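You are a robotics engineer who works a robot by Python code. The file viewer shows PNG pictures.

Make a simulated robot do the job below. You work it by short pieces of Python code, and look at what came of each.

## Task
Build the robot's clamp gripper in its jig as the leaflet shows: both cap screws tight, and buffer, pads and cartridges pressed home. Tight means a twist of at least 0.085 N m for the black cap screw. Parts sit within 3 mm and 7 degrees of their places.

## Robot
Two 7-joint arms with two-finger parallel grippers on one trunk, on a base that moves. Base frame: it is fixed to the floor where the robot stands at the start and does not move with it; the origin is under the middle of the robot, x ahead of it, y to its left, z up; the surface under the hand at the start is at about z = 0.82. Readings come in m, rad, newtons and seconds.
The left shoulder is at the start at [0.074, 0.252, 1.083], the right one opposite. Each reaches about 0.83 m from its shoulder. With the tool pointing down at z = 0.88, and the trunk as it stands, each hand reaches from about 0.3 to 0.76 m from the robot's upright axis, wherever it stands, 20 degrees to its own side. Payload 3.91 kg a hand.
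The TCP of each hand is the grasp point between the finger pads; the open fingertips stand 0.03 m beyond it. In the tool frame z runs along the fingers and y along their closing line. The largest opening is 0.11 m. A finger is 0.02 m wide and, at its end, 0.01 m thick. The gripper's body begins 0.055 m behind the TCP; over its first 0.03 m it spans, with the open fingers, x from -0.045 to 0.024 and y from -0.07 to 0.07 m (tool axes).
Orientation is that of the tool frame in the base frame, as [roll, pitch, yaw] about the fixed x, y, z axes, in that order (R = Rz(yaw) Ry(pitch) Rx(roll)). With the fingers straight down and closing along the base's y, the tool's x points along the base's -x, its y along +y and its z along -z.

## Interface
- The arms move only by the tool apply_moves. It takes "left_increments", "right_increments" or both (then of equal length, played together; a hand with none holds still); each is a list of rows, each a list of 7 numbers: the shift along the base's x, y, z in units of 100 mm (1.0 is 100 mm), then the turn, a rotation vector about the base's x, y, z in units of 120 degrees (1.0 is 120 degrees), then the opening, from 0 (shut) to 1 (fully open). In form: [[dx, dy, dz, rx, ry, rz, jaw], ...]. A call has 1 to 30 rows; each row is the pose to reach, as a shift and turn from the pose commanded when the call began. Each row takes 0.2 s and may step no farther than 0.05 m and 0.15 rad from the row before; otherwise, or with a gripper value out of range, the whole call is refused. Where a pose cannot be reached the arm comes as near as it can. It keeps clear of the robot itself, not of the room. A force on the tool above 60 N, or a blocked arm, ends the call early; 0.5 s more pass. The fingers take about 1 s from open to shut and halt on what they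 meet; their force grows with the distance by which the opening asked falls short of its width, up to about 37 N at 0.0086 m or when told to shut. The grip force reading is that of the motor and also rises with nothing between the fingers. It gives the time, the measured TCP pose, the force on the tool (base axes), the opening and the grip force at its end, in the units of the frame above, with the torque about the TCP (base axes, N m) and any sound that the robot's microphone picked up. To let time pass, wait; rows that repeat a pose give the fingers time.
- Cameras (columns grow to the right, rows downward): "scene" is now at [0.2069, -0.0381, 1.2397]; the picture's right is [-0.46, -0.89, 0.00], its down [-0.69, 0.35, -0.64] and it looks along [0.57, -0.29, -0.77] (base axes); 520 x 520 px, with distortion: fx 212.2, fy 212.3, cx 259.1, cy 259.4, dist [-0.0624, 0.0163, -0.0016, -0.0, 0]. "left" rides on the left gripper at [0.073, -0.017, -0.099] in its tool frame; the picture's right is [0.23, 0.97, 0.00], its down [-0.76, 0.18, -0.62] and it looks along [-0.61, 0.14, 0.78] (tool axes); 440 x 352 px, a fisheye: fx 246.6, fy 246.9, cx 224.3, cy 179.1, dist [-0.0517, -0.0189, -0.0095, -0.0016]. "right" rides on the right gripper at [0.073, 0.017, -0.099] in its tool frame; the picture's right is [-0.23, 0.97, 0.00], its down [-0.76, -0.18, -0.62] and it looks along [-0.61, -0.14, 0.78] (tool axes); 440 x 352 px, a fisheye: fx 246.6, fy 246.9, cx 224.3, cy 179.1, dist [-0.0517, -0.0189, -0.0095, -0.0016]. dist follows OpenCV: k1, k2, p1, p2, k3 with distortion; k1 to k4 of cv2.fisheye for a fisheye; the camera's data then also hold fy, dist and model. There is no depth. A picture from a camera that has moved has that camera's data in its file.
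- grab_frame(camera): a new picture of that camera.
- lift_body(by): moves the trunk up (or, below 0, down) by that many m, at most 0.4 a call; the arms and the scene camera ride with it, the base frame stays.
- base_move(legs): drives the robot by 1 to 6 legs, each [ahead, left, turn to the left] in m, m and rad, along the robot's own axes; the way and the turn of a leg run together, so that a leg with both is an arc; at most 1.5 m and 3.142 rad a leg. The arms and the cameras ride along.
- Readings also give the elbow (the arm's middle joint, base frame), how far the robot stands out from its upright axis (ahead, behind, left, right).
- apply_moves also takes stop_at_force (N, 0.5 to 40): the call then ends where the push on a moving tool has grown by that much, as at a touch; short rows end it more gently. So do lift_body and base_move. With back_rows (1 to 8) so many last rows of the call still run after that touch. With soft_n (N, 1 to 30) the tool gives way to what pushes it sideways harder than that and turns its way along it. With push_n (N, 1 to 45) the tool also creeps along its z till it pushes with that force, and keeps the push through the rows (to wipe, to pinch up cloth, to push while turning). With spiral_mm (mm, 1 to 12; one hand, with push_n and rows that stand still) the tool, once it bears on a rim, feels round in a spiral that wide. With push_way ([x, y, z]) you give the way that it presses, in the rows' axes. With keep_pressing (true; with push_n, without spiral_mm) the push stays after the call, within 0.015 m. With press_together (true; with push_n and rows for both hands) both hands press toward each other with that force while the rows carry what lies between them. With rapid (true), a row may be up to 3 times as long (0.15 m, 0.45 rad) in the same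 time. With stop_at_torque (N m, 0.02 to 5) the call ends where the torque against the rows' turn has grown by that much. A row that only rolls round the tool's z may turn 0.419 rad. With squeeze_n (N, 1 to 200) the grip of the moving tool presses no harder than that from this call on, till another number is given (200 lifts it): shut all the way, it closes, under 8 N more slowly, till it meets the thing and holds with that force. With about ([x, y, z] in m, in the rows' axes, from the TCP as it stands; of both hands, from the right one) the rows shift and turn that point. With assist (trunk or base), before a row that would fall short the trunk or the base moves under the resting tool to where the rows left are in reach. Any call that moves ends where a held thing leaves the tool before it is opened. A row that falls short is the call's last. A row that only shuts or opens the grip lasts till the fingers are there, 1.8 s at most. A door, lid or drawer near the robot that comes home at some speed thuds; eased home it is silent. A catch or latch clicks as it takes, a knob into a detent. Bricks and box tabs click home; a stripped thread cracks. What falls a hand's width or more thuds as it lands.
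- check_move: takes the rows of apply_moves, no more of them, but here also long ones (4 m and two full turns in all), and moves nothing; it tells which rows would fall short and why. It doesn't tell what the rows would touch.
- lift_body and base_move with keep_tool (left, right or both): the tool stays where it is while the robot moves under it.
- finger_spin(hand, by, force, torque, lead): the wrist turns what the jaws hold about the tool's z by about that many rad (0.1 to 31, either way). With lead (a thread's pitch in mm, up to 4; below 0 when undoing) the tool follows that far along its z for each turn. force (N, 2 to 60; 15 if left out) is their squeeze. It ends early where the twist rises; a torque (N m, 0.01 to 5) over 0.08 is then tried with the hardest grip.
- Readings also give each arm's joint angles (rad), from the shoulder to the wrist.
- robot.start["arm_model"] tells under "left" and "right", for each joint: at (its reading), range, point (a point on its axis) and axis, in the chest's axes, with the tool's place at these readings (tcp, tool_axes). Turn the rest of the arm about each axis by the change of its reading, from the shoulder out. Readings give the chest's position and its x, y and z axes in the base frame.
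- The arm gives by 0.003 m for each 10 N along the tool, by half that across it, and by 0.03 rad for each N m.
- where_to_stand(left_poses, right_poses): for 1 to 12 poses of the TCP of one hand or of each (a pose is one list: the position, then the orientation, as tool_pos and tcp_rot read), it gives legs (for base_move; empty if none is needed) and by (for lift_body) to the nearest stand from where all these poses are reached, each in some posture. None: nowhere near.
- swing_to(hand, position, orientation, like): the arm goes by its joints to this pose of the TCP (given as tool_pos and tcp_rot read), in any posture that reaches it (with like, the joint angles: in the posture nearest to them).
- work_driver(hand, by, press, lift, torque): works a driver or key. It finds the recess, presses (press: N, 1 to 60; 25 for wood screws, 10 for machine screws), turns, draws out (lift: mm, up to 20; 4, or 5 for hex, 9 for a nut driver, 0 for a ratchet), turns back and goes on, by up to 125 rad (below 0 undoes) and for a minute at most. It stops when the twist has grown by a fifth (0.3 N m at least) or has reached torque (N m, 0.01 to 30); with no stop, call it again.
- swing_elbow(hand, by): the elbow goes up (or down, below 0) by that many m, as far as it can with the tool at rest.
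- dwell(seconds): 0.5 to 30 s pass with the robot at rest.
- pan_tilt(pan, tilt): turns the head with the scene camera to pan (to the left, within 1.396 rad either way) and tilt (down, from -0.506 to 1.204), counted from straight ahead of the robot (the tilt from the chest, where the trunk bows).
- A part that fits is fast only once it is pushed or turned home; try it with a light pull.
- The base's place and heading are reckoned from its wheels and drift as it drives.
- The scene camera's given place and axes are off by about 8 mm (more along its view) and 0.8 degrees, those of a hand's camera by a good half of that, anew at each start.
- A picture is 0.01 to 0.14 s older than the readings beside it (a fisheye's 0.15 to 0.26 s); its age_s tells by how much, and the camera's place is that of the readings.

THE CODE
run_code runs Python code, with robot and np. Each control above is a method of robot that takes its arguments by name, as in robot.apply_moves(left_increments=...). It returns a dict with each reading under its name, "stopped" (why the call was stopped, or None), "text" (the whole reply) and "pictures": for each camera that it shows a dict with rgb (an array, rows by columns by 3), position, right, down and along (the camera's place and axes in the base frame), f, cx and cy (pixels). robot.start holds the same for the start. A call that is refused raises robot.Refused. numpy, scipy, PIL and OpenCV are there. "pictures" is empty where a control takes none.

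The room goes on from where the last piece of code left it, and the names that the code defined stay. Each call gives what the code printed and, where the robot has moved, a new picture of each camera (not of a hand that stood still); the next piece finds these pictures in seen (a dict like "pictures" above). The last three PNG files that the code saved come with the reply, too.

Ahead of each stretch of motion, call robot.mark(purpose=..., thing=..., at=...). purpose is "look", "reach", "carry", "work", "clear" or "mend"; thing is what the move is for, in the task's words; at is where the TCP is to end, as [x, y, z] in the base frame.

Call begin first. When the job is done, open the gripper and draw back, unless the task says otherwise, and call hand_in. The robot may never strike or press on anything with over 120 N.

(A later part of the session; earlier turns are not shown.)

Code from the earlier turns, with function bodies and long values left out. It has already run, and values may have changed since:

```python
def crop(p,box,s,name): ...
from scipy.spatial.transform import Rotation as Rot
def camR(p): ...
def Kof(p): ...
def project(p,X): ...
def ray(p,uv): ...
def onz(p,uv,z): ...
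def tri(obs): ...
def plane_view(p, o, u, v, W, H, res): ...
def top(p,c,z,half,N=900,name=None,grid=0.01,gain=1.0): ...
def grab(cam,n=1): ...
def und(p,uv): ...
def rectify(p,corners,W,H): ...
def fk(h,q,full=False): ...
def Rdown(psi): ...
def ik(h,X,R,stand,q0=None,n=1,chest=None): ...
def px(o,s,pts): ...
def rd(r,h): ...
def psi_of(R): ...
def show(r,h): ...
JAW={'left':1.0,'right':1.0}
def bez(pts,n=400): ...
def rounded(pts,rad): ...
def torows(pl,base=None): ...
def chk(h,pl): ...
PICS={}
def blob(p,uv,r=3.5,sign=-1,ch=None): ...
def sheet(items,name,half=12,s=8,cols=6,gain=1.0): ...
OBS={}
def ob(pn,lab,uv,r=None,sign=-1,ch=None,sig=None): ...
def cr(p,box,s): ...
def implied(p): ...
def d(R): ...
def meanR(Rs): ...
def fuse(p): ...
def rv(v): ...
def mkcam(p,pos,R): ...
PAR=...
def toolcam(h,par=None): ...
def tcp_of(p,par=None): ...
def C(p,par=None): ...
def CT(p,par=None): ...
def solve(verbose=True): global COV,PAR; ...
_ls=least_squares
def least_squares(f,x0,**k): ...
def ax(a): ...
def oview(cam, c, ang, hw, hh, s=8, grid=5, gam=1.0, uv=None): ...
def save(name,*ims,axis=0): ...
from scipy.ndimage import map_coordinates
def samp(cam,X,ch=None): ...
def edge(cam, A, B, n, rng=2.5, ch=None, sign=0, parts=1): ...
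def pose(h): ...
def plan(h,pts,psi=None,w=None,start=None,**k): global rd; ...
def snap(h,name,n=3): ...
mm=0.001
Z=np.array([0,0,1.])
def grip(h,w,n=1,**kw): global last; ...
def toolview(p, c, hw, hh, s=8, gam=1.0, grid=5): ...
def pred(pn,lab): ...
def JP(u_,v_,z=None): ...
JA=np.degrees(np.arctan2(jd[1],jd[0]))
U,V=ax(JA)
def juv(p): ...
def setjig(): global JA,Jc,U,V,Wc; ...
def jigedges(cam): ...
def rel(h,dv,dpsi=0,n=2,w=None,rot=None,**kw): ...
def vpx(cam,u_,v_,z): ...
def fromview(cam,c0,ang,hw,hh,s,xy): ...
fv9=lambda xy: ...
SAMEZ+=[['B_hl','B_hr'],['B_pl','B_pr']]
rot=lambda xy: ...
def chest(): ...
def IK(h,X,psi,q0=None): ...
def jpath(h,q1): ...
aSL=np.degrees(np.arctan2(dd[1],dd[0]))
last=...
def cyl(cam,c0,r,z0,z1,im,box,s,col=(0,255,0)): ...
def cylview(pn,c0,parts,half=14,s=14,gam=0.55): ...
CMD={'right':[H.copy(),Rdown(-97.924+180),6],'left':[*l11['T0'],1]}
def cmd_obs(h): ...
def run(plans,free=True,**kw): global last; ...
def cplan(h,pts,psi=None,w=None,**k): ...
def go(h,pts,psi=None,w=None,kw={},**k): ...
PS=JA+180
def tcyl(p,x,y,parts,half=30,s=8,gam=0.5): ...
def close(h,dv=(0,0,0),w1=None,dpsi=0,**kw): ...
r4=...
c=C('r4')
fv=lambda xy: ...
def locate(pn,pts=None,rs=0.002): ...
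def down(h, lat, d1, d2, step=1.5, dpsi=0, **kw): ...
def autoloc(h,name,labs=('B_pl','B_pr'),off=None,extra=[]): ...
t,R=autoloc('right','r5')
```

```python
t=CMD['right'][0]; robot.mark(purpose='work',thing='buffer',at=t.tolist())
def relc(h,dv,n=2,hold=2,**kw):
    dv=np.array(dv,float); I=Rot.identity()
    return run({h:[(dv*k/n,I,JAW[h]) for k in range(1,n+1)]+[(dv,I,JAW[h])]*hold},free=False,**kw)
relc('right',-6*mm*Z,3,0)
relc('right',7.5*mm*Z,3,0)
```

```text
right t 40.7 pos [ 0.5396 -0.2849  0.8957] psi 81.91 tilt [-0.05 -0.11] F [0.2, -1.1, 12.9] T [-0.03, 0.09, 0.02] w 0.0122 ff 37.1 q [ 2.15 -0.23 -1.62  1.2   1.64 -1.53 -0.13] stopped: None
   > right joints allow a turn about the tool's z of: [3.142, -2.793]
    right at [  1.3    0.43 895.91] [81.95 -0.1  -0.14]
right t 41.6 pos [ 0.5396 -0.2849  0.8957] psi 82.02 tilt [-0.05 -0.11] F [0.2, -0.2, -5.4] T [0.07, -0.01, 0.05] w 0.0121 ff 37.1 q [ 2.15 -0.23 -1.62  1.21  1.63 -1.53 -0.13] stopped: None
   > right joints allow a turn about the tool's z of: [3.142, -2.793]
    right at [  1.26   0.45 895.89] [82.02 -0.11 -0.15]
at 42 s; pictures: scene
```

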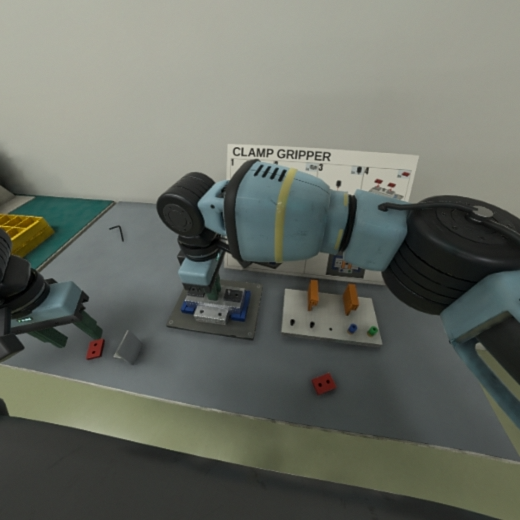

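```python
def release(h,w,pts,psi=None,w2=None,dz=0.0,**k):
    c=CMD[h]; j=w/0.11; dv=np.array([0,0,dz]); JAW[h]=j
    rest=plan(h,pts,psi,w2,start=(c[0]+dv,c[1]),**k)
    first=[(dv,Rot.identity(),0.0)] if dz else []
    return first+[(dv,Rot.identity(),j)]+[(a+dv,b,c_) for a,b,c_ in rest]
p0=CMD['right'][0].copy()
robot.mark(purpose='clear',thing='buffer',at=JP(15,0,0.945).tolist())
run({'right':release('right',0.026,[[p0[0],p0[1],0.93],JP(15,0,0.945)],PS,0.04,v=0.025,rad=0.015)})
t,R=autoloc('right','r6'); r6=PICS['r6']
l12=snap('left','l12')
print([blob(l12,OBS[('l11',k)][0],6.5,ch=0)-OBS[('l11',k)][0] for k in ['spL_near','spL_far','jA2_in']])
save('a.png',oview(r6['C'],JP(0,0,0.8725),JA,70,45,9,gam=0.55))
SL=(PAR['spL_far']+PAR['spL_near'])/2; SR=(PAR['spR_l']+PAR['spR_r'])/2; dd=PAR['spR_l']-PAR['spR_r']; aSR=np.degrees(np.arctan2(dd[1],dd[0])); print(SR,aSR)
def rectfit(cam,c0,ang,a,b,ch,uv=None):
    u,v=ax(ang) if uv is None else map(np.array,uv); c0=np.array(c0,float); Pp=lambda x,y:c0+x*mm*u+y*mm*v
    return {'v+':edge(cam,Pp(-a+2,b),Pp(a-2,b),v,ch=ch,parts=2),'v-':edge(cam,Pp(-a+2,-b),Pp(a-2,-b),v,ch=ch,parts=2),'u+':edge(cam,Pp(a,-b+2),Pp(a,b-2),u,ch=ch,parts=2),'u-':edge(cam,Pp(-a,-b+2),Pp(-a,b-2),u,ch=ch,parts=2)}
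RED=[1,-0.5,-0.5]
print(rectfit(C('l11'),SL,aSL,18,13,RED)); print(rectfit(C('r3'),SR,aSR,18,13,RED))
save('b.png',oview(C('r3'),SR,aSR,30,25,12))
```

```text
right t 43.6 pos [ 0.5358 -0.2982  0.9457] psi 82.37 tilt [0.23 0.14] F [-0.1, -0.2, 0.1] T [-0.01, 0.06, 0.01] w 0.0402 ff 0.1 q [ 2.22 -0.18 -1.54  1.27  1.67 -1.61 -0.12] stopped: None
   > right joints allow a turn about the tool's z of: [3.142, -2.793]
    right at [ 15.52  -0.86 945.64] [82.38  0.2   0.07] err [ 0.3 -0.4  0.3]
r6 fused [ 0.5354 -0.2984  0.9456] [82.38  0.2   0.07] fk [ 0.5352 -0.2994  0.9453] [82.33  0.3   0.05]
r6 located [ 13.24  -1.56 943.41] [82.63  0.2   0.09] offset uvz [-2.3 -0.7 -2.2] res [[1.5, -0.3], [-1.4, 0.4]]
l12 fused [ 0.4294 -0.0482  0.9002] [16.01  0.24  0.19] fk [ 0.4293 -0.0491  0.8998] [16.1   0.3   0.22]
[array([-0.9971,  0.2374]), array([-1.0685,  0.2662]), array([-0.9904,  0.4295])]
[ 0.3752 -0.4963  0.8251] 108.54838806333495
{'v+': array([-0.25, -0.14]), 'v-': array([-0.07, -0.05]), 'u+': array([-0.05, -0.14]), 'u-': array([-0.66, -0.61])}
{'v+': array([0.37, 0.36]), 'v-': array([-0.26, -0.33]), 'u+': array([1.2 , 1.15]), 'u-': array([1.01, 0.79])}
at 44 s; pictures: scene, right, a.png, b.png
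```

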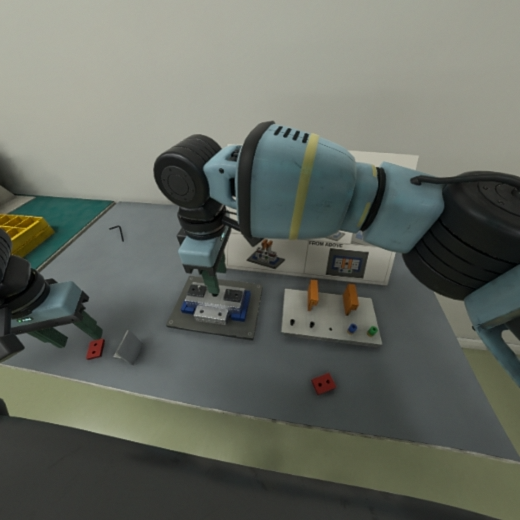

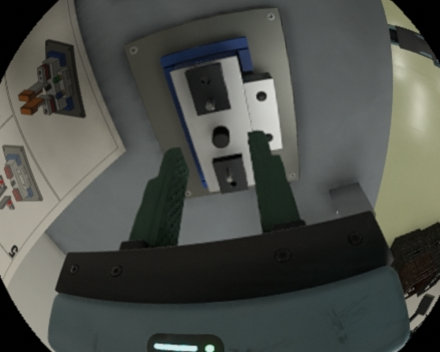

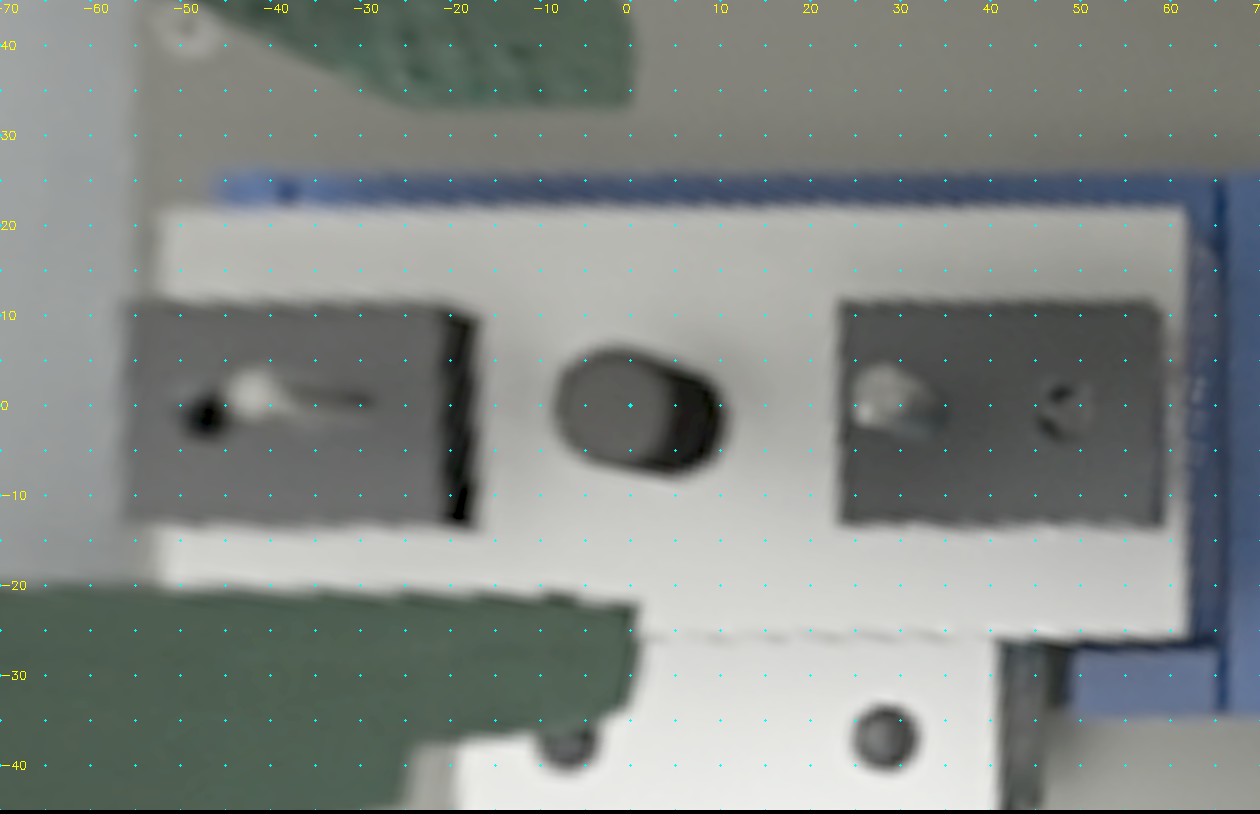

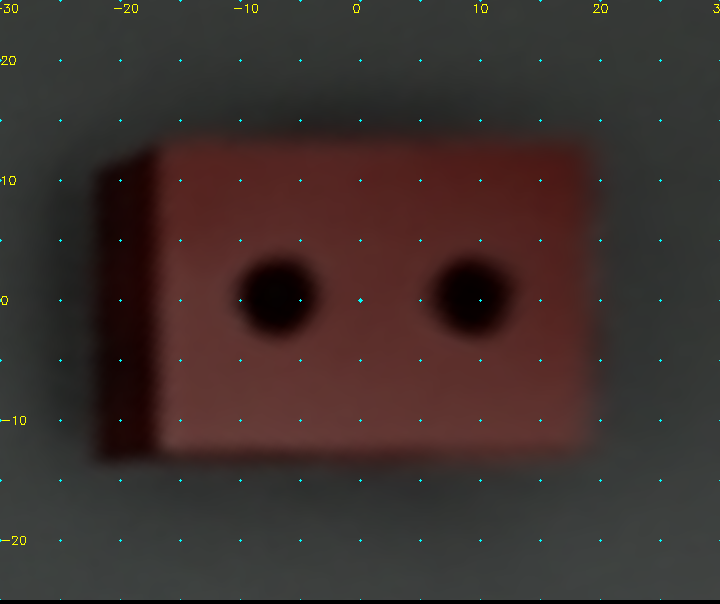

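```python
del OBS[('r6','B_pl')]
def ringfit(p,uv,r0):
    # centre of a bright ring (jig screw): best point symmetry
    g=p['rgb'].astype(float).mean(2); yy,xx=np.mgrid[-r0:r0+.01:0.5,-r0:r0+.01:0.5]; m=(np.hypot(xx,yy)<=r0)&(np.hypot(xx,yy)>=0.45*r0); xx=xx[m]; yy=yy[m]
    def f(c):
        a=map_coordinates(g,[c[1]+yy,c[0]+xx],order=1); b=map_coordinates(g,[c[1]-yy,c[0]-xx],order=1); return a-b
    best=min((np.sum(f(np.array(uv)+[i,j])**2),i,j) for i in np.arange(-2,2.1,.5) for j in np.arange(-2,2.1,.5))
    return _ls(f,np.array(uv)+best[1:],diff_step=1e-4).x
def rpx(c,X,rad): q=project(c,X); return max(np.linalg.norm(project(c,X+a*rad*mm)-q) for a in (U,V))
def obJ(pn,labs,c=None):
    c=c or C(pn)
    for l in labs: ob(pn,l,ringfit(PICS[pn],project(c,PAR[l]),rpx(c,PAR[l],3.6)+1.3),sig=0.3)
obJ('r6',['J_nl','J_nr','J_fr'])
c=r6['C']; fv=lambda xy:fromview(c,JP(0,0,0.8725),JA,70,45,9,xy)
ob('r6','J_fl',fv((186,28)),sig=0.5); ob('r6','B_hl',fv((205,415)),sig=0.4); ob('r6','B_hr',fv((1066,412)),sig=0.5); ob('r6','pinL',fv((249,394)),sig=0.5); ob('r6','pinR',fv((880,393)),sig=0.5)
c=C('l10'); 
ob('l10','pinL',OBS[('l10','B_hl')][0]+ (project(c,JP(-47.3,-1.0,0.862))-project(c,JP(-55.9,-0.75,0.862))),sig=0.5)
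ob('s10','pinL',px((160,265),10,(388,218)),sig=0.5); ob('s10','pinR',px((160,265),10,(688,256)),sig=0.5)
c=C('r3')
for l in ['spR_l','spR_r']: ob('r3',l,project(c,PAR[l]),6.5,ch=0)
ob('r3','green',project(c,PAR['green']),8.5,ch=1); ob('r3','blue',project(c,PAR['blue']),8,ch=2)
SAMEZ.append(['pinL','pinR'])
solve(); setjig()
for k in ['B_c','B_pl','B_pr','B_hl','B_hr','pinL','pinR','J_nl','spL_far','spR_l','T_nl','blue','green']: print(k,PAR[k],juv(PAR[k]),(COV[k]*1000).round(1))
sheet([(pn,lab,v[0]) for (pn,lab),v in OBS.items() if pn in('r6','r3') or lab[:3]=='pin'],'a.png',half=10,s=8,cols=8)
```

```text
l0 rms 0.31 [] [ 0.2  0.2  0.5 -0.9 -1.2  0.3]
l1 rms 0.29 [] [-0.1  0.5 -0.   0.5  0.3  1.1]
l10 rms 0.25 [] [ 0.7 -1.2 -0.8 -0.6 -0.9  0.2]
l11 rms 0.15 [] [ 0.2 -0.3 -0.1 -0.  -0.1 -0.2]
l2 rms 0.40 [] [-0.6  0.5  0.6  0.6  1.1 -1.7]
l3 rms 0.28 [] [ 0.5  0.1 -0.4 -0.  -0.4  0.6]
l4 rms 0.19 [] [-0.7  0.3  0.6 -0.3  0.  -0.5]
l6 rms 0.12 [] [-0.2 -0.2  0.1 -0.1  0.2  0.1]
l9 rms 0.30 [] [ 0.1 -0.4 -0.4 -0.2  0.   0.6]
r0 rms 0.24 [] [-0.2 -0.1  0.  -0.6  0.   0.1]
r1 rms 0.17 [] [ 0.1  0.  -0.   0.  -0.2 -0.2]
r2 rms 0.23 [] [-0.7  0.1  0.1  0.2  1.4 -1.1]
r3 rms 0.06 [] [ 0.2 -0.4 -0.2 -0.4 -0.2  0.9]
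r4 rms 0.16 [] [ 1.1  0.3  0.7  0.3 -0.4 -0. ]
r5 rms 0.08 [] [-0.8 -0.2 -0.  -0.1  0.3  0.1]
r6 rms 0.30 [] [ 0.3  0.6 -0.6 -0.2 -0.5  0.8]
s0 rms 0.17 [] [-0.  -0.1  0.1 -0.8 -0.4 -0.1]
s1 rms 0.23 [] [-0.   0.  -0.   0.3  0.4 -0.2]
s10 rms 0.18 [] [-0.   0.1 -0.1  0.3  0.4  0.2]
left tool [[0.3, -0.1], [0.2, -0.1], [-0.4, 0.4], [-0.3, 0.3], [0.2, -0.0], [0.1, 0.0], [-0.2, 0.1], [-0.1, 0.1]]
right tool [[-0.3, -0.9], [0.2, -0.0], [0.3, 0.7], [-0.2, 0.0], [-0.1, 0.2], [-0.3, 0.0], [0.1, -0.0], [0.1, -0.2]]
left [-3.3 -0.6  3.4 -3.7  1.6  4.9] +- [0.3 0.2 0.6 1.4 1.1 1. ]
right [ 4.5  4.5  2.1 -0.3 10.2  1.6] +- [0.3 0.2 0.6 1.6 1.3 1. ]
scene [-6.5  2.6  1.5 -8.3  1.3  5.1] +- [0.8 1.2 0.7 2.5 1.5 1.2]
odo [1.6 2.9 0.2] +- [0.5 0.8 1.3]
tool [  9.4  29.8  23.7  45.   24.7 -62.9] +- [0.2 0.5 0.5 0.4 0.2 0.6]
[ 0.5382 -0.2832  0.8418] [ 0.5381 -0.283   0.8276] -97.90448784377331
B_c [ 0.5387 -0.2833  0.862 ] [  0.03   0.51 861.98] [0.3 0.5 1.1]
B_pl [ 0.5036 -0.2585  0.8498] [-19.73 -37.62 849.79] [0.2 0.4 0.9]
B_pr [ 0.4981 -0.2984  0.8498] [ 20.53 -37.56 849.79] [0.2 0.3 0.9]
B_hl [ 0.5455 -0.2356  0.8711] [-48.14   0.76 871.09] [0.3 0.7 1.1]
B_hr [ 0.5321 -0.3315  0.8711] [ 48.68   0.6  871.09] [0.3 0.3 1.1]
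pinL [ 0.5436 -0.2508  0.8839] [-32.82   0.97 883.86] [0.4 0.9 1.4]
pinR [ 0.5348 -0.316   0.8839] [ 32.91   1.16 883.86] [0.5 0.6 1.4]
J_nl [ 0.4896 -0.1893  0.8276] [-86.37 -61.04 827.62] [0.2 0.3 0.7]
spL_far [ 0.4361 -0.0457  0.8251] [-221.2  -133.74  825.08] [0.4 0.4 0.7]
spR_l [ 0.3724 -0.4885  0.8251] [ 226.17 -135.97  825.07] [0.3 0.3 0.7]
T_nl [ 0.4684 -0.4249  0.8331] [149.91 -49.62 833.08] [0.5 0.6 0.9]
blue [ 0.4693 -0.5664  0.854 ] [289.98 -29.25 853.97] [0.3 0.3 0.9]
green [ 0.4639 -0.606   0.854 ] [329.93 -29.16 853.97] [0.3 0.3 0.9]
at 44 s; pictures: a.png
```

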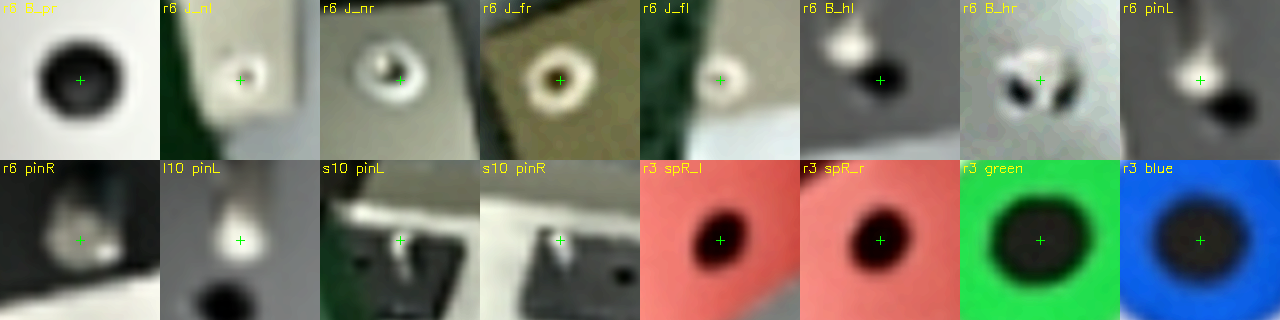

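```python
PS=JA+180
SL=(PAR['spL_far']+PAR['spL_near'])/2; SR=(PAR['spR_l']+PAR['spR_r'])/2
robot.mark(purpose='reach',thing='red spacer',at=[SR[0],SR[1],0.8515])
pr=cplan('right',[[SR[0]+0.01,SR[1]+0.012,0.92],[SR[0],SR[1],0.88],[SR[0],SR[1],0.853]],aSR,0.04,v=0.03,rad=0.04)
plf=cplan('left',[[SL[0],SL[1],0.853]],aSL+0.15,0.038,v=0.012)
plf=[(np.zeros(3),Rot.identity(),JAW['left'])]*(len(pr)-len(plf))+plf
run({'right':pr,'left':plf})
l13=snap('left','l13'); r7=snap('right','r7')
TUV=([1,0,0.],[0,-1.,0])
def holes_in_tool(p,z0,x=(8,-8),y=0,sp=16.0,ch=0,r=4.6):
    c=CT(p); q=[blob(p,project(c,[a*mm,y*mm,z0*mm]),r*246/(z0+100)/1.13,ch=ch) for a in x]
    X=onz(c,q,z0*mm)*1000; L=np.linalg.norm(X[0]-X[1]); zc=c['position'][2]*1000
    print(p['name'],'holes',X[:,:2].round(2).tolist(),'spacing %.2f'%L,'z by scale %.1f'%(zc+(z0-zc)*sp/L)); return q
for p in (l13,r7):
    z0=(p['T0'][0][2]-0.8251)*1000; print(z0); holes_in_tool(p,z0)
    print(rectfit(CT(p),[0,0,z0*mm],0,18,13,RED,TUV))
save('a.png',*[toolview(p,[0,0,p['T0'][0][2]-0.8251],30,25,10,gam=0.6) for p in (l13,r7)],axis=1)
```

```text
right t 46.5 pos [ 0.3755 -0.4955  0.8522] psi 108.72 tilt [0.32 0.05] F [-0.2, 0.5, -0.1] T [-0.01, -0.02, 0.01] w 0.0402 ff 0.1 q [ 2.07  0.49 -1.69  2.33  1.45 -1.5  -0.19] stopped: None
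   > left joints allow a turn about the tool's z of: [1.047, -4.712]
   > right joints allow a turn about the tool's z of: [3.142, -2.793]
    right at [ 233.12 -132.34  852.44] [108.77   0.31  -0.  ] err [-0.2  0.  -0.4]
left t 46.5 pos [ 0.4284 -0.0482  0.8538] psi 16.19 tilt [0.17 0.02] F [0.5, -0.5, -0.1] T [0.02, -0.03, -0.02] w 0.0385 ff 0.0 q [ 2.15  1.57 -1.78  2.44 -1.7   1.46 -1.86] stopped: None
   > left joints allow a turn about the tool's z of: [1.047, -4.712]
   > right joints allow a turn about the tool's z of: [3.142, -2.793]
    left at [-217.26 -141.5   853.51] [16.11  0.12  0.04] err [ 0.3 -0.2  0.3]
l13 fused [ 0.4279 -0.0485  0.8535] [16.11  0.12  0.04] fk [ 0.4288 -0.0473  0.8531] [16.05  0.14  0.08]
r7 fused [ 0.375  -0.4959  0.8524] [108.77   0.31  -0.  ] fk [ 0.3749 -0.4949  0.8532] [108.82   0.34  -0.07]
28.412949463261228
l13 holes [[7.49, -0.45], [-8.5, -0.4]] spacing 15.99 z by scale 28.5
{'v+': array([0.5 , 0.44]), 'v-': array([0.55, 0.53]), 'u+': array([2.03, 2.03]), 'u-': array([-0.31, -0.41])}
27.34357878874283
r7 holes [[7.15, 0.02], [-8.73, 0.07]] spacing 15.88 z by scale 28.3
{'v+': array([-0.13, -0.06]), 'v-': array([-0.12, -0.16]), 'u+': array([-0.67,  2.14]), 'u-': array([-0.73, -0.66])}
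at 46 s; pictures: scene, right, left, a.png
```

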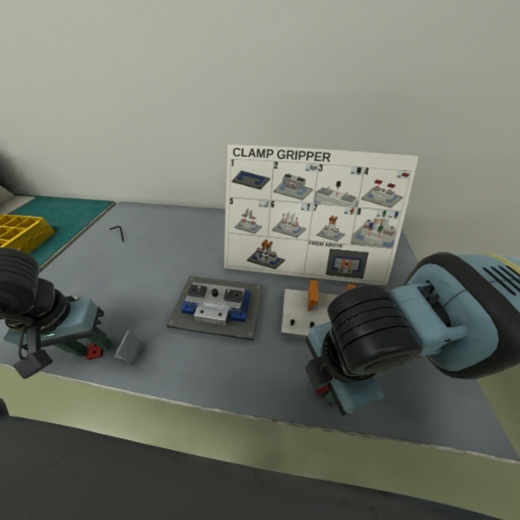

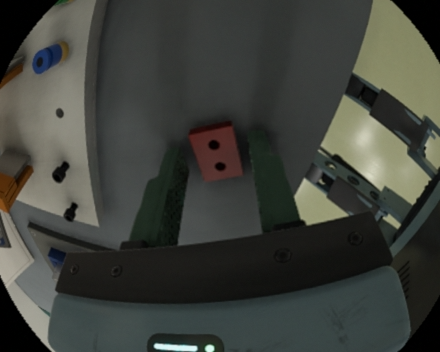

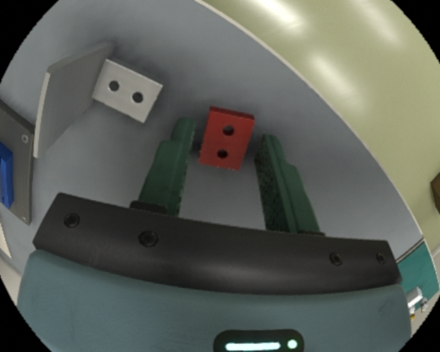

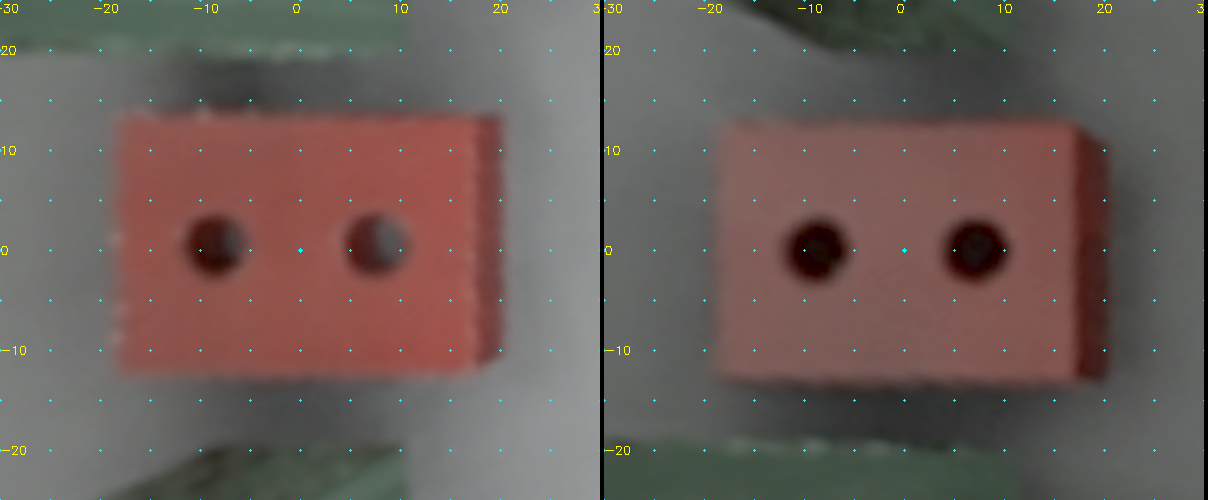

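```python
I0=Rot.identity()
dl=l13['T0'][1]@[-0.3*mm,-0.5*mm,3.2*mm]; dr=r7['T0'][1]@[-0.6*mm,0,2.3*mm]
run({'left':[(dl,I0,0.033/0.11),(dl,I0,0.0)],'right':[(dr,I0,0.033/0.11),(dr,I0,0.0)]},free=False)
if 0.022<last['left_gripper_width']<0.028:
    T=JP(-40.3,0.7,0.924)
    robot.mark(purpose='carry',thing='red spacer',at=[T[0],T[1],0.902])
    p0=CMD['left'][0]
    pl=cplan('left',[[p0[0],p0[1],0.945],[T[0],T[1],0.95],T],PS,v=0.028,rad=0.035,turn=(0.2,0.9))
    chk('left',pl); print([np.round(p0+a,3).tolist() for a,b,c in pl])
```

```text
left t 47.2 pos [ 0.429  -0.0495  0.852 ] psi 16.19 tilt [0.28 0.05] F [-0.3, 0.9, 2.2] T [-0.02, 0.0, -0.02] w 0.0255 ff 37.3 q [ 2.15  1.57 -1.78  2.44 -1.7   1.46 -1.86] stopped: None
   > left joints allow a turn about the tool's z of: [1.047, -4.712]
   > right joints allow a turn about the tool's z of: [3.142, -2.793]
    left at [-217.19 -140.97  852.11] [16.07  0.2   0.09]
right t 47.2 pos [ 0.3754 -0.495   0.8521] psi 108.78 tilt [0.32 0.05] F [-0.2, -0.1, 3.7] T [0.03, -0.03, 0.01] w 0.0252 ff 36.6 q [ 2.07  0.49 -1.69  2.32  1.44 -1.49 -0.19] stopped: None
   > left joints allow a turn about the tool's z of: [1.047, -4.712]
   > right joints allow a turn about the tool's z of: [3.142, -2.793]
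    right at [ 232.09 -133.31  851.9 ] [108.76   0.33   0.11]
15 every row is in reach
[[0.429, -0.049, 0.862], [0.429, -0.049, 0.882], [0.429, -0.049, 0.908], [0.432, -0.054, 0.933], [0.443, -0.072, 0.945], [0.455, -0.093, 0.946], [0.466, -0.112, 0.947], [0.477, -0.13, 0.947], [0.488, -0.148, 0.948], [0.499, -0.167, 0.948], [0.511, -0.187, 0.949], [0.524, -0.209, 0.949], [0.537, -0.231, 0.948], [0.544, -0.243, 0.936], [0.544, -0.243, 0.924]]
at 47 s; pictures: scene, right, left
```

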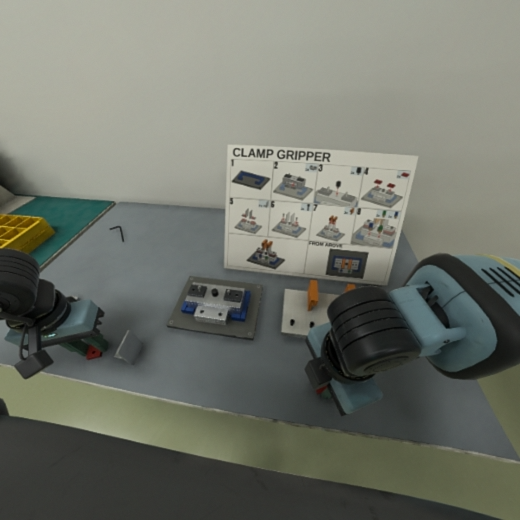

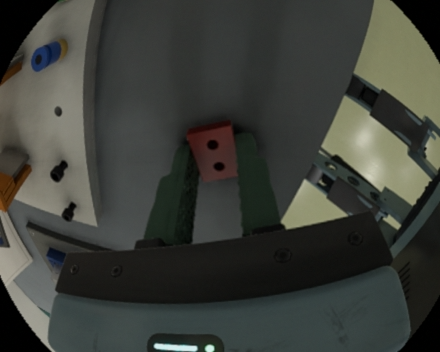

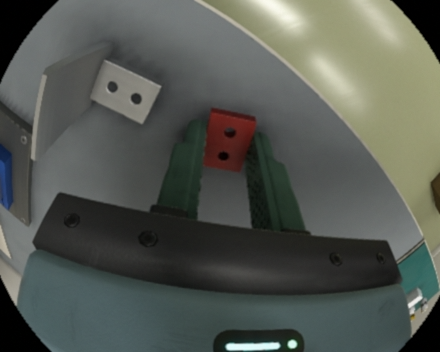

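```python
run({'left':pl})
l14=snap('left','l14'); holes_in_tool(l14,27.0)
s14=snap('scene','s14')
save('a.png',toolview(l14,[0,0,0.027],50,25,10,gam=0.6),oview(C('l14'),JP(-20,0,0.871),JA,50,45,10,gam=0.6))
crop(s14,(160,260,270,340),9,'b.png')
```

```text
left t 50.7 pos [ 0.5445 -0.2431  0.9251] psi 82.08 tilt [-0.03  0.06] F [0.0, 0.9, -0.4] T [-0.02, -0.02, -0.01] w 0.0255 ff 36.9 q [ 2.28  0.8  -1.68  2.01 -1.46  1.53 -0.38] stopped: None
   > left joints allow a turn about the tool's z of: [2.618, -3.316]
    left at [-40.82   0.4  925.32] [82.07 -0.04  0.  ] err [-0.3 -0.2  0.9]
l14 fused [ 0.5442 -0.2428  0.9253] [82.07 -0.04  0.  ] fk [ 0.5431 -0.242   0.9259] [82.05 -0.03 -0.03]
l14 holes [[6.99, 0.39], [-9.48, 0.41]] spacing 16.47 z by scale 23.5
at 51 s; pictures: scene, left, a.png, b.png
```

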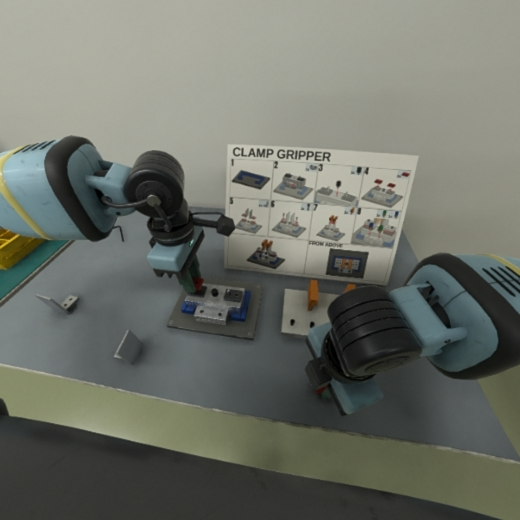

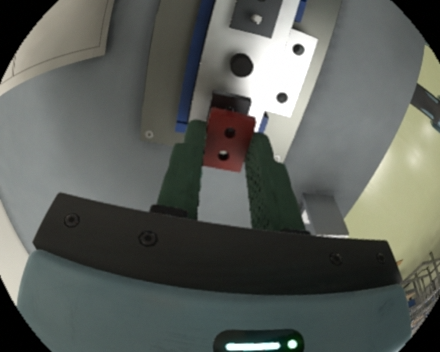

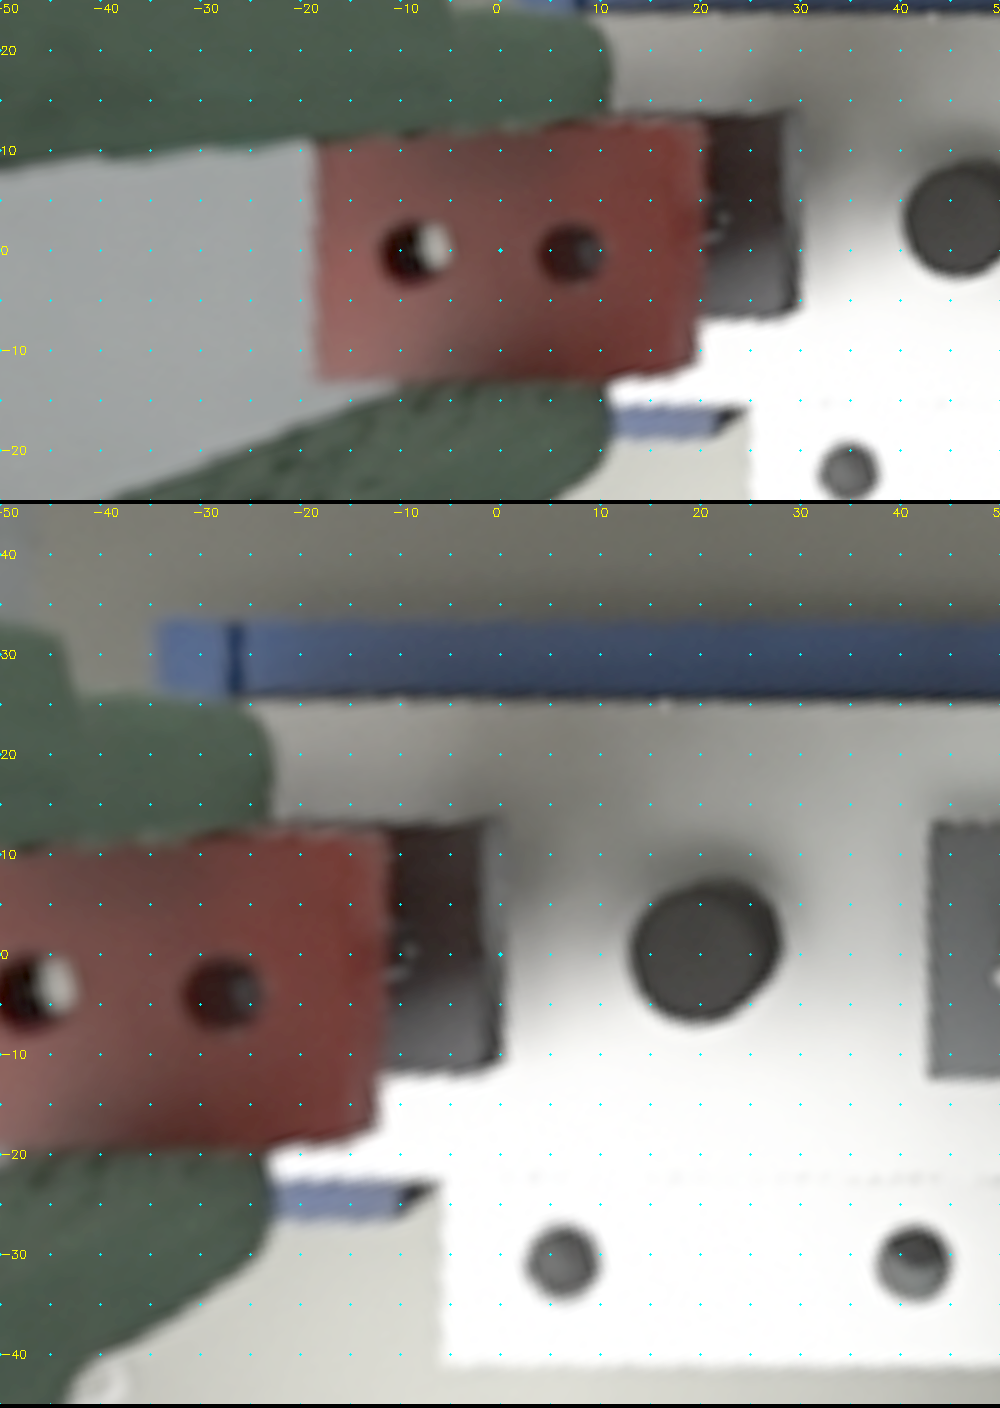

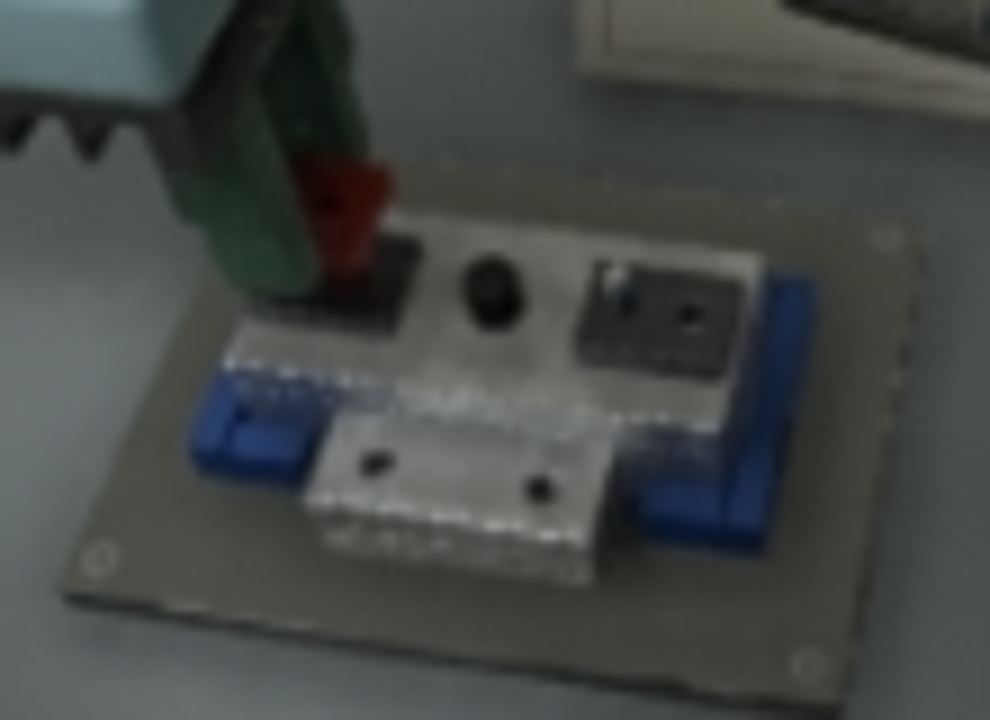

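```python
def loc(pn,ports=('B_pl','B_pr'),J=(),off=None):
    par=dict(PAR)
    if off is not None: par['e_'+pn]=np.r_[off,0,0,0]
    c=C(pn,par)
    for l in ports: ob(pn,l,circ(c,PAR[l],4.2),sig=0.25)
    obJ(pn,J,c); return locate(pn)
def circ(cam,X,rad,ch=None,uv=None,sign=1,arc=None,rng=1.6,info=False):
    # fit a circle's edge in its plane; returns the pixel of the centre
    X=np.array(X,float); u,v=(np.array([1.,0,0]),np.array([0,1.,0])) if uv is None else uv
    th=np.radians(np.arange(0,360,10) if arc is None else np.arange(arc[0],arc[1],8)); dirs=np.cos(th)[:,None]*u+np.sin(th)[:,None]*v
    for it in range(4):
        o=np.arange(-1,1.001,0.04)*(rng*1.5 if it==0 else rng if it==1 else rng*0.7)
        g=samp(cam,X+dirs[:,None,:]*((rad+o)*mm)[None,:,None],ch); gr=np.gradient(g,axis=1); gr=gr*sign if sign else np.abs(gr)
        w=np.clip(gr-0.6*gr.max(1,keepdims=True),0,None)+1e-9; e=(w*o).sum(1)/w.sum(1)
        A=np.c_[np.cos(th),np.sin(th),np.ones(len(th))]; s=_ls(lambda x:np.r_[A@x-e,x[2]*(0.0 if arc is None else 3)],np.zeros(3),loss='cauchy',f_scale=0.15).x
        X=X+(s[0]*u+s[1]*v)*mm; rad+=s[2]
    if info: print('circle',(X*1000).round(2),'r %.2f'%rad); return X
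    return project(cam,X)
t,R=loc('l14',J=['J_fl'])
PINL=JP(-32.4,0.7,0.884); PINR=JP(32.7,0.65,0.884)
h1=circ(CT(l14),[0.0072,0.0003,0.027],3.1,ch=RED,info=True); h2=circ(CT(l14),[-0.0088,0.0003,0.027],3.1,ch=RED,info=True)
print('pin in tool',R.T@(PINL-t)*1000,'hole1 at',juv(t+R@(h1+[0,0,0.006])),'hole2',juv(t+R@(h2+[0,0,0.006])))
c=l14['C']; print('slide edges',edge(c,JP(-29,13.7,.871),JP(-24,13.7,.871),V),edge(c,JP(-29,-12.3,.871),JP(-24,-12.3,.871),V),edge(c,JP(22.3,-10,.871),JP(22.3,10,.871),U))
```

```text
l14 located [-40.82   0.36 924.95] [82.21 -0.04  0.03] offset uvz [-0.  -0.  -0.4] res [[-0.0, 0.2], [-0.1, -0.3], [0.3, 0.2]]
circle [ 7.21  0.32 27.  ] r 3.15
circle [-8.62  0.07 27.  ] r 3.14
pin in tool [ 8.4447 -0.3547 40.942 ] hole1 at [-33.62   0.03 891.94] hole2 [-49.46   0.24 891.95]
slide edges -0.54 0.13 0.34
at 51 s; pictures: none, as the robot has not moved
```

```python
down('left',(1.2,0.55),5,22.5,dpsi=0.1,stop_at_force=4)
l15=snap('left','l15'); t,R=loc('l15',J=['J_fl'])
h1=circ(CT(l15),[0.0072,0.0003,0.027],3.1,ch=RED,info=True); h2=circ(CT(l15),[-0.0088,0.0003,0.027],3.1,ch=RED,info=True)
print('hole1 at',juv(t+R@(h1+[0,0,0.006])),'hole2',juv(t+R@(h2+[0,0,0.006])))
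save('a.png',toolview(l15,[0,0,0.027],50,25,10,gam=0.6))
```

```text
left t 52.1 pos [ 0.5427 -0.2444  0.9181] psi 81.97 tilt [-0.03  0.06] F [-1.3, 0.5, 0.7] T [-0.02, 0.02, -0.01] w 0.0255 ff 37.1 q [ 2.27  0.79 -1.69  2.   -1.47  1.52 -0.37] stopped: stopped in row 4 (left hand): the force on the tool changed by as much as was asked; the commanded pose now lies on the row's line, as far along as the tool got
   > left joints allow a turn about the tool's z of: [2.618, -3.316]
   > stopped in row 4 (left hand): the force on the tool changed by as much as was asked; the commanded pose now lies on the row's line, as far along as the tool got
    left at [-39.42   0.02 918.41] [82.   -0.    0.04] err [0. 0. 0.]
l15 fused [ 0.5436 -0.2442  0.9184] [82.   -0.    0.04] fk [ 0.5443 -0.2436  0.9191] [82.04 -0.05 -0.03]
l15 located [-39.29   1.27 918.29] [82.11  0.    0.07] offset uvz [ 0.1  1.3 -0.1] res [[0.0, 0.1], [-0.1, -0.2], [0.2, 0.2]]
circle [ 7.13  0.3  27.  ] r 3.15
circle [-8.62  0.04 27.  ] r 3.15
hole1 at [-32.2    0.97 885.29] hole2 [-47.95   1.23 885.31]
at 52 s; pictures: scene, left, a.png
```

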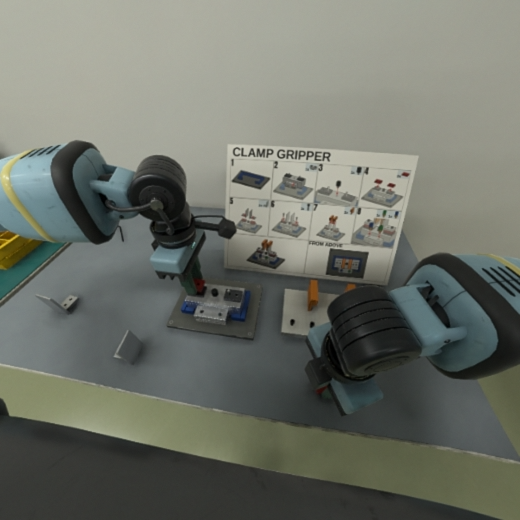

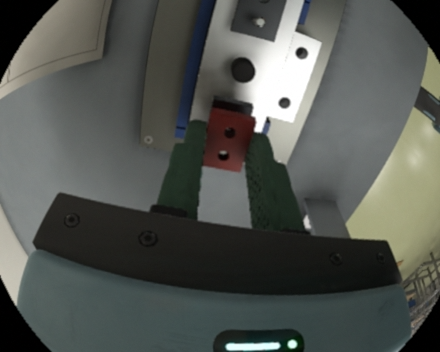

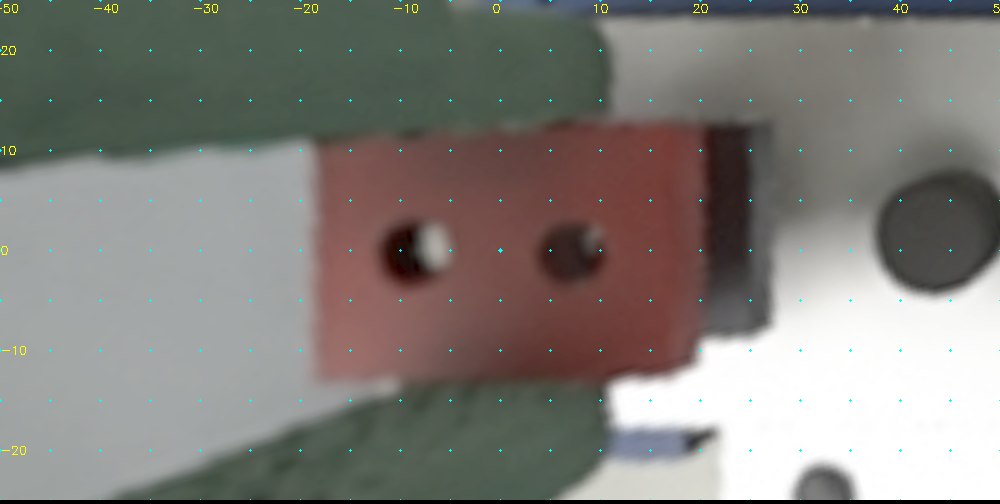

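```python
def down(h,lat,d1,d2,step=1.5,dpsi=0,**kw):
    lat=lat[0]*mm*U+lat[1]*mm*V; R=Rot.from_euler('z',dpsi,degrees=True)
    pl=[(lat*0.8-Z*d1*mm*0.5,R,JAW[h]),(lat-Z*d1*mm,R,JAW[h])] if d1>0 else [(lat,R,JAW[h])]
    n=max(1,int(round((d2-d1)/step)))
    pl+=[(lat-Z*mm*(d1+(d2-d1)*k/n),R,JAW[h]) for k in range(1,n+1)]
    return run({h:pl},free=False,**kw)
down('left',(-0.1,-0.6),0,16,stop_at_force=7)
l16=snap('left','l16'); t,R=loc('l16',J=['J_fl'])
print('hole1 at',juv(t+R@(h1+[0,0,0.006])),'hole2',juv(t+R@(h2+[0,0,0.006])))
save('a.png',toolview(l16,[0,0,0.027],50,25,10,gam=0.6))
```

```text
left t 55.3 pos [ 0.545  -0.2445  0.9071] psi 81.97 tilt [-0.03  0.06] F [-0.7, -1.0, 0.2] T [-0.01, -0.02, 0.01] w 0.0255 ff 36.9 q [ 2.24  0.79 -1.7   2.01 -1.5   1.5  -0.37] stopped: stopped in row 12 (left hand): the force on the tool changed by as much as was asked; the commanded pose now lies on the row's line, as far along as the tool got
   > left joints allow a turn about the tool's z of: [2.618, -3.316]
   > stopped in row 12 (left hand): the force on the tool changed by as much as was asked; the commanded pose now lies on the row's line, as far along as the tool got
    left at [-38.89   1.76 907.06] [81.94 -0.02 -0.  ] err [0. 0. 0.]
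l16 fused [ 0.5453 -0.2449  0.9071] [81.94 -0.02 -0.  ] fk [ 0.5438 -0.2447  0.9067] [82.01  0.05 -0.05]
l16 located [-38.55   1.2  905.56] [82.06 -0.03  0.03] offset uvz [ 0.3 -0.6 -1.5] res [[0.1, 0.2], [-0.1, -0.3], [0.2, 0.1]]
hole1 at [-31.43   0.87 872.56] hole2 [-47.19   1.15 872.56]
at 55 s; pictures: scene, left, a.png
```

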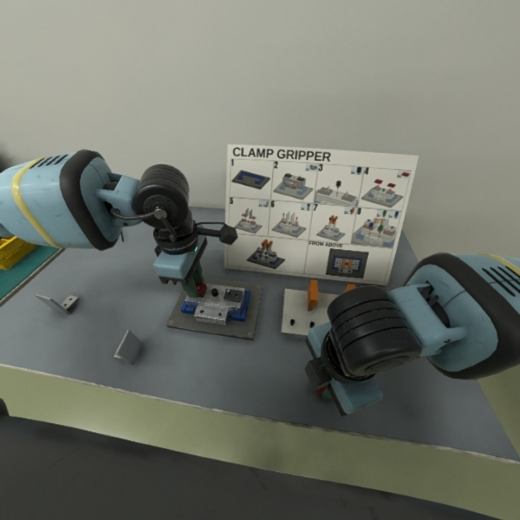

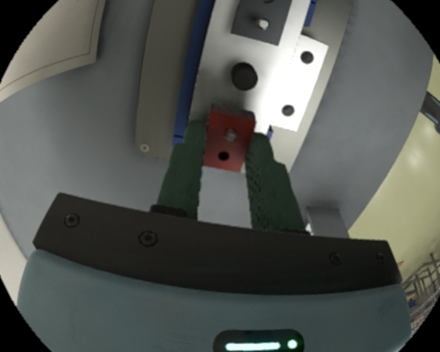

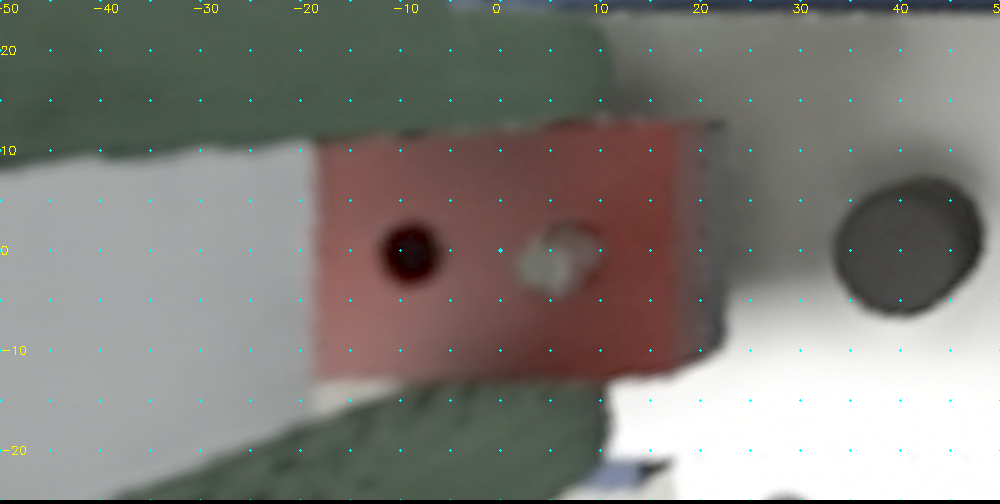

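```python
p0=CMD['left'][0].copy()
robot.mark(purpose='clear',thing='red spacer',at=JP(-50,-8,0.955).tolist())
run({'left':release('left',0.036,[[p0[0],p0[1],0.94],JP(-50,-8,0.955)],PS,0.044,v=0.025,rad=0.015)})
l17=snap('left','l17'); t,R=loc('l17',J=['J_fl'])
dd=PAR['jA2_out']-PAR['jA2_in']; aJA=np.degrees(np.arctan2(dd[1],dd[0])); FA=(PAR['jA2_out']+PAR['jA2_in'])/2; print(FA,aJA)
save('a.png',oview(l17['C'],JP(-10,0,0.8785),JA,60,35,10,gam=0.6))
save('b.png',oview(C('l13'),FA,aJA,35,30,8),oview(C('l13'),FA+[0,0,0.0535],aJA,35,30,8),axis=1)
save('c.png',oview(C('l11'),FA,aJA,35,30,8),oview(C('l11'),FA+[0,0,0.0535],aJA,35,30,8),axis=1)
```

```text
left t 56.9 pos [ 0.5361 -0.2322  0.9539] psi 82.48 tilt [ 0.07 -0.18] F [0.0, 0.0, 0.3] T [0.0, 0.0, 0.0] w 0.0445 ff 0.1 q [ 2.31  0.84 -1.63  2.04 -1.41  1.59 -0.37] stopped: None
   > left joints allow a turn about the tool's z of: [2.618, -3.316]
    left at [-50.74  -8.48 954.1 ] [82.45  0.1  -0.16] err [-0.4 -0.2 -0.4]
l17 fused [ 0.5367 -0.2318  0.9541] [82.45  0.1  -0.16] fk [ 0.5358 -0.2311  0.9542] [82.47  0.08 -0.14]
l17 located [-47.67  -5.27 966.19] [83.64  0.39  0.22] offset uvz [ 3.1  3.2 12.1] res [[0.0, -2.8], [-0.3, 0.3], [1.0, 4.3]]
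[ 0.4245 -0.1126  0.8251] 86.45933618944814
at 57 s; pictures: scene, left, a.png, b.png, c.png
```

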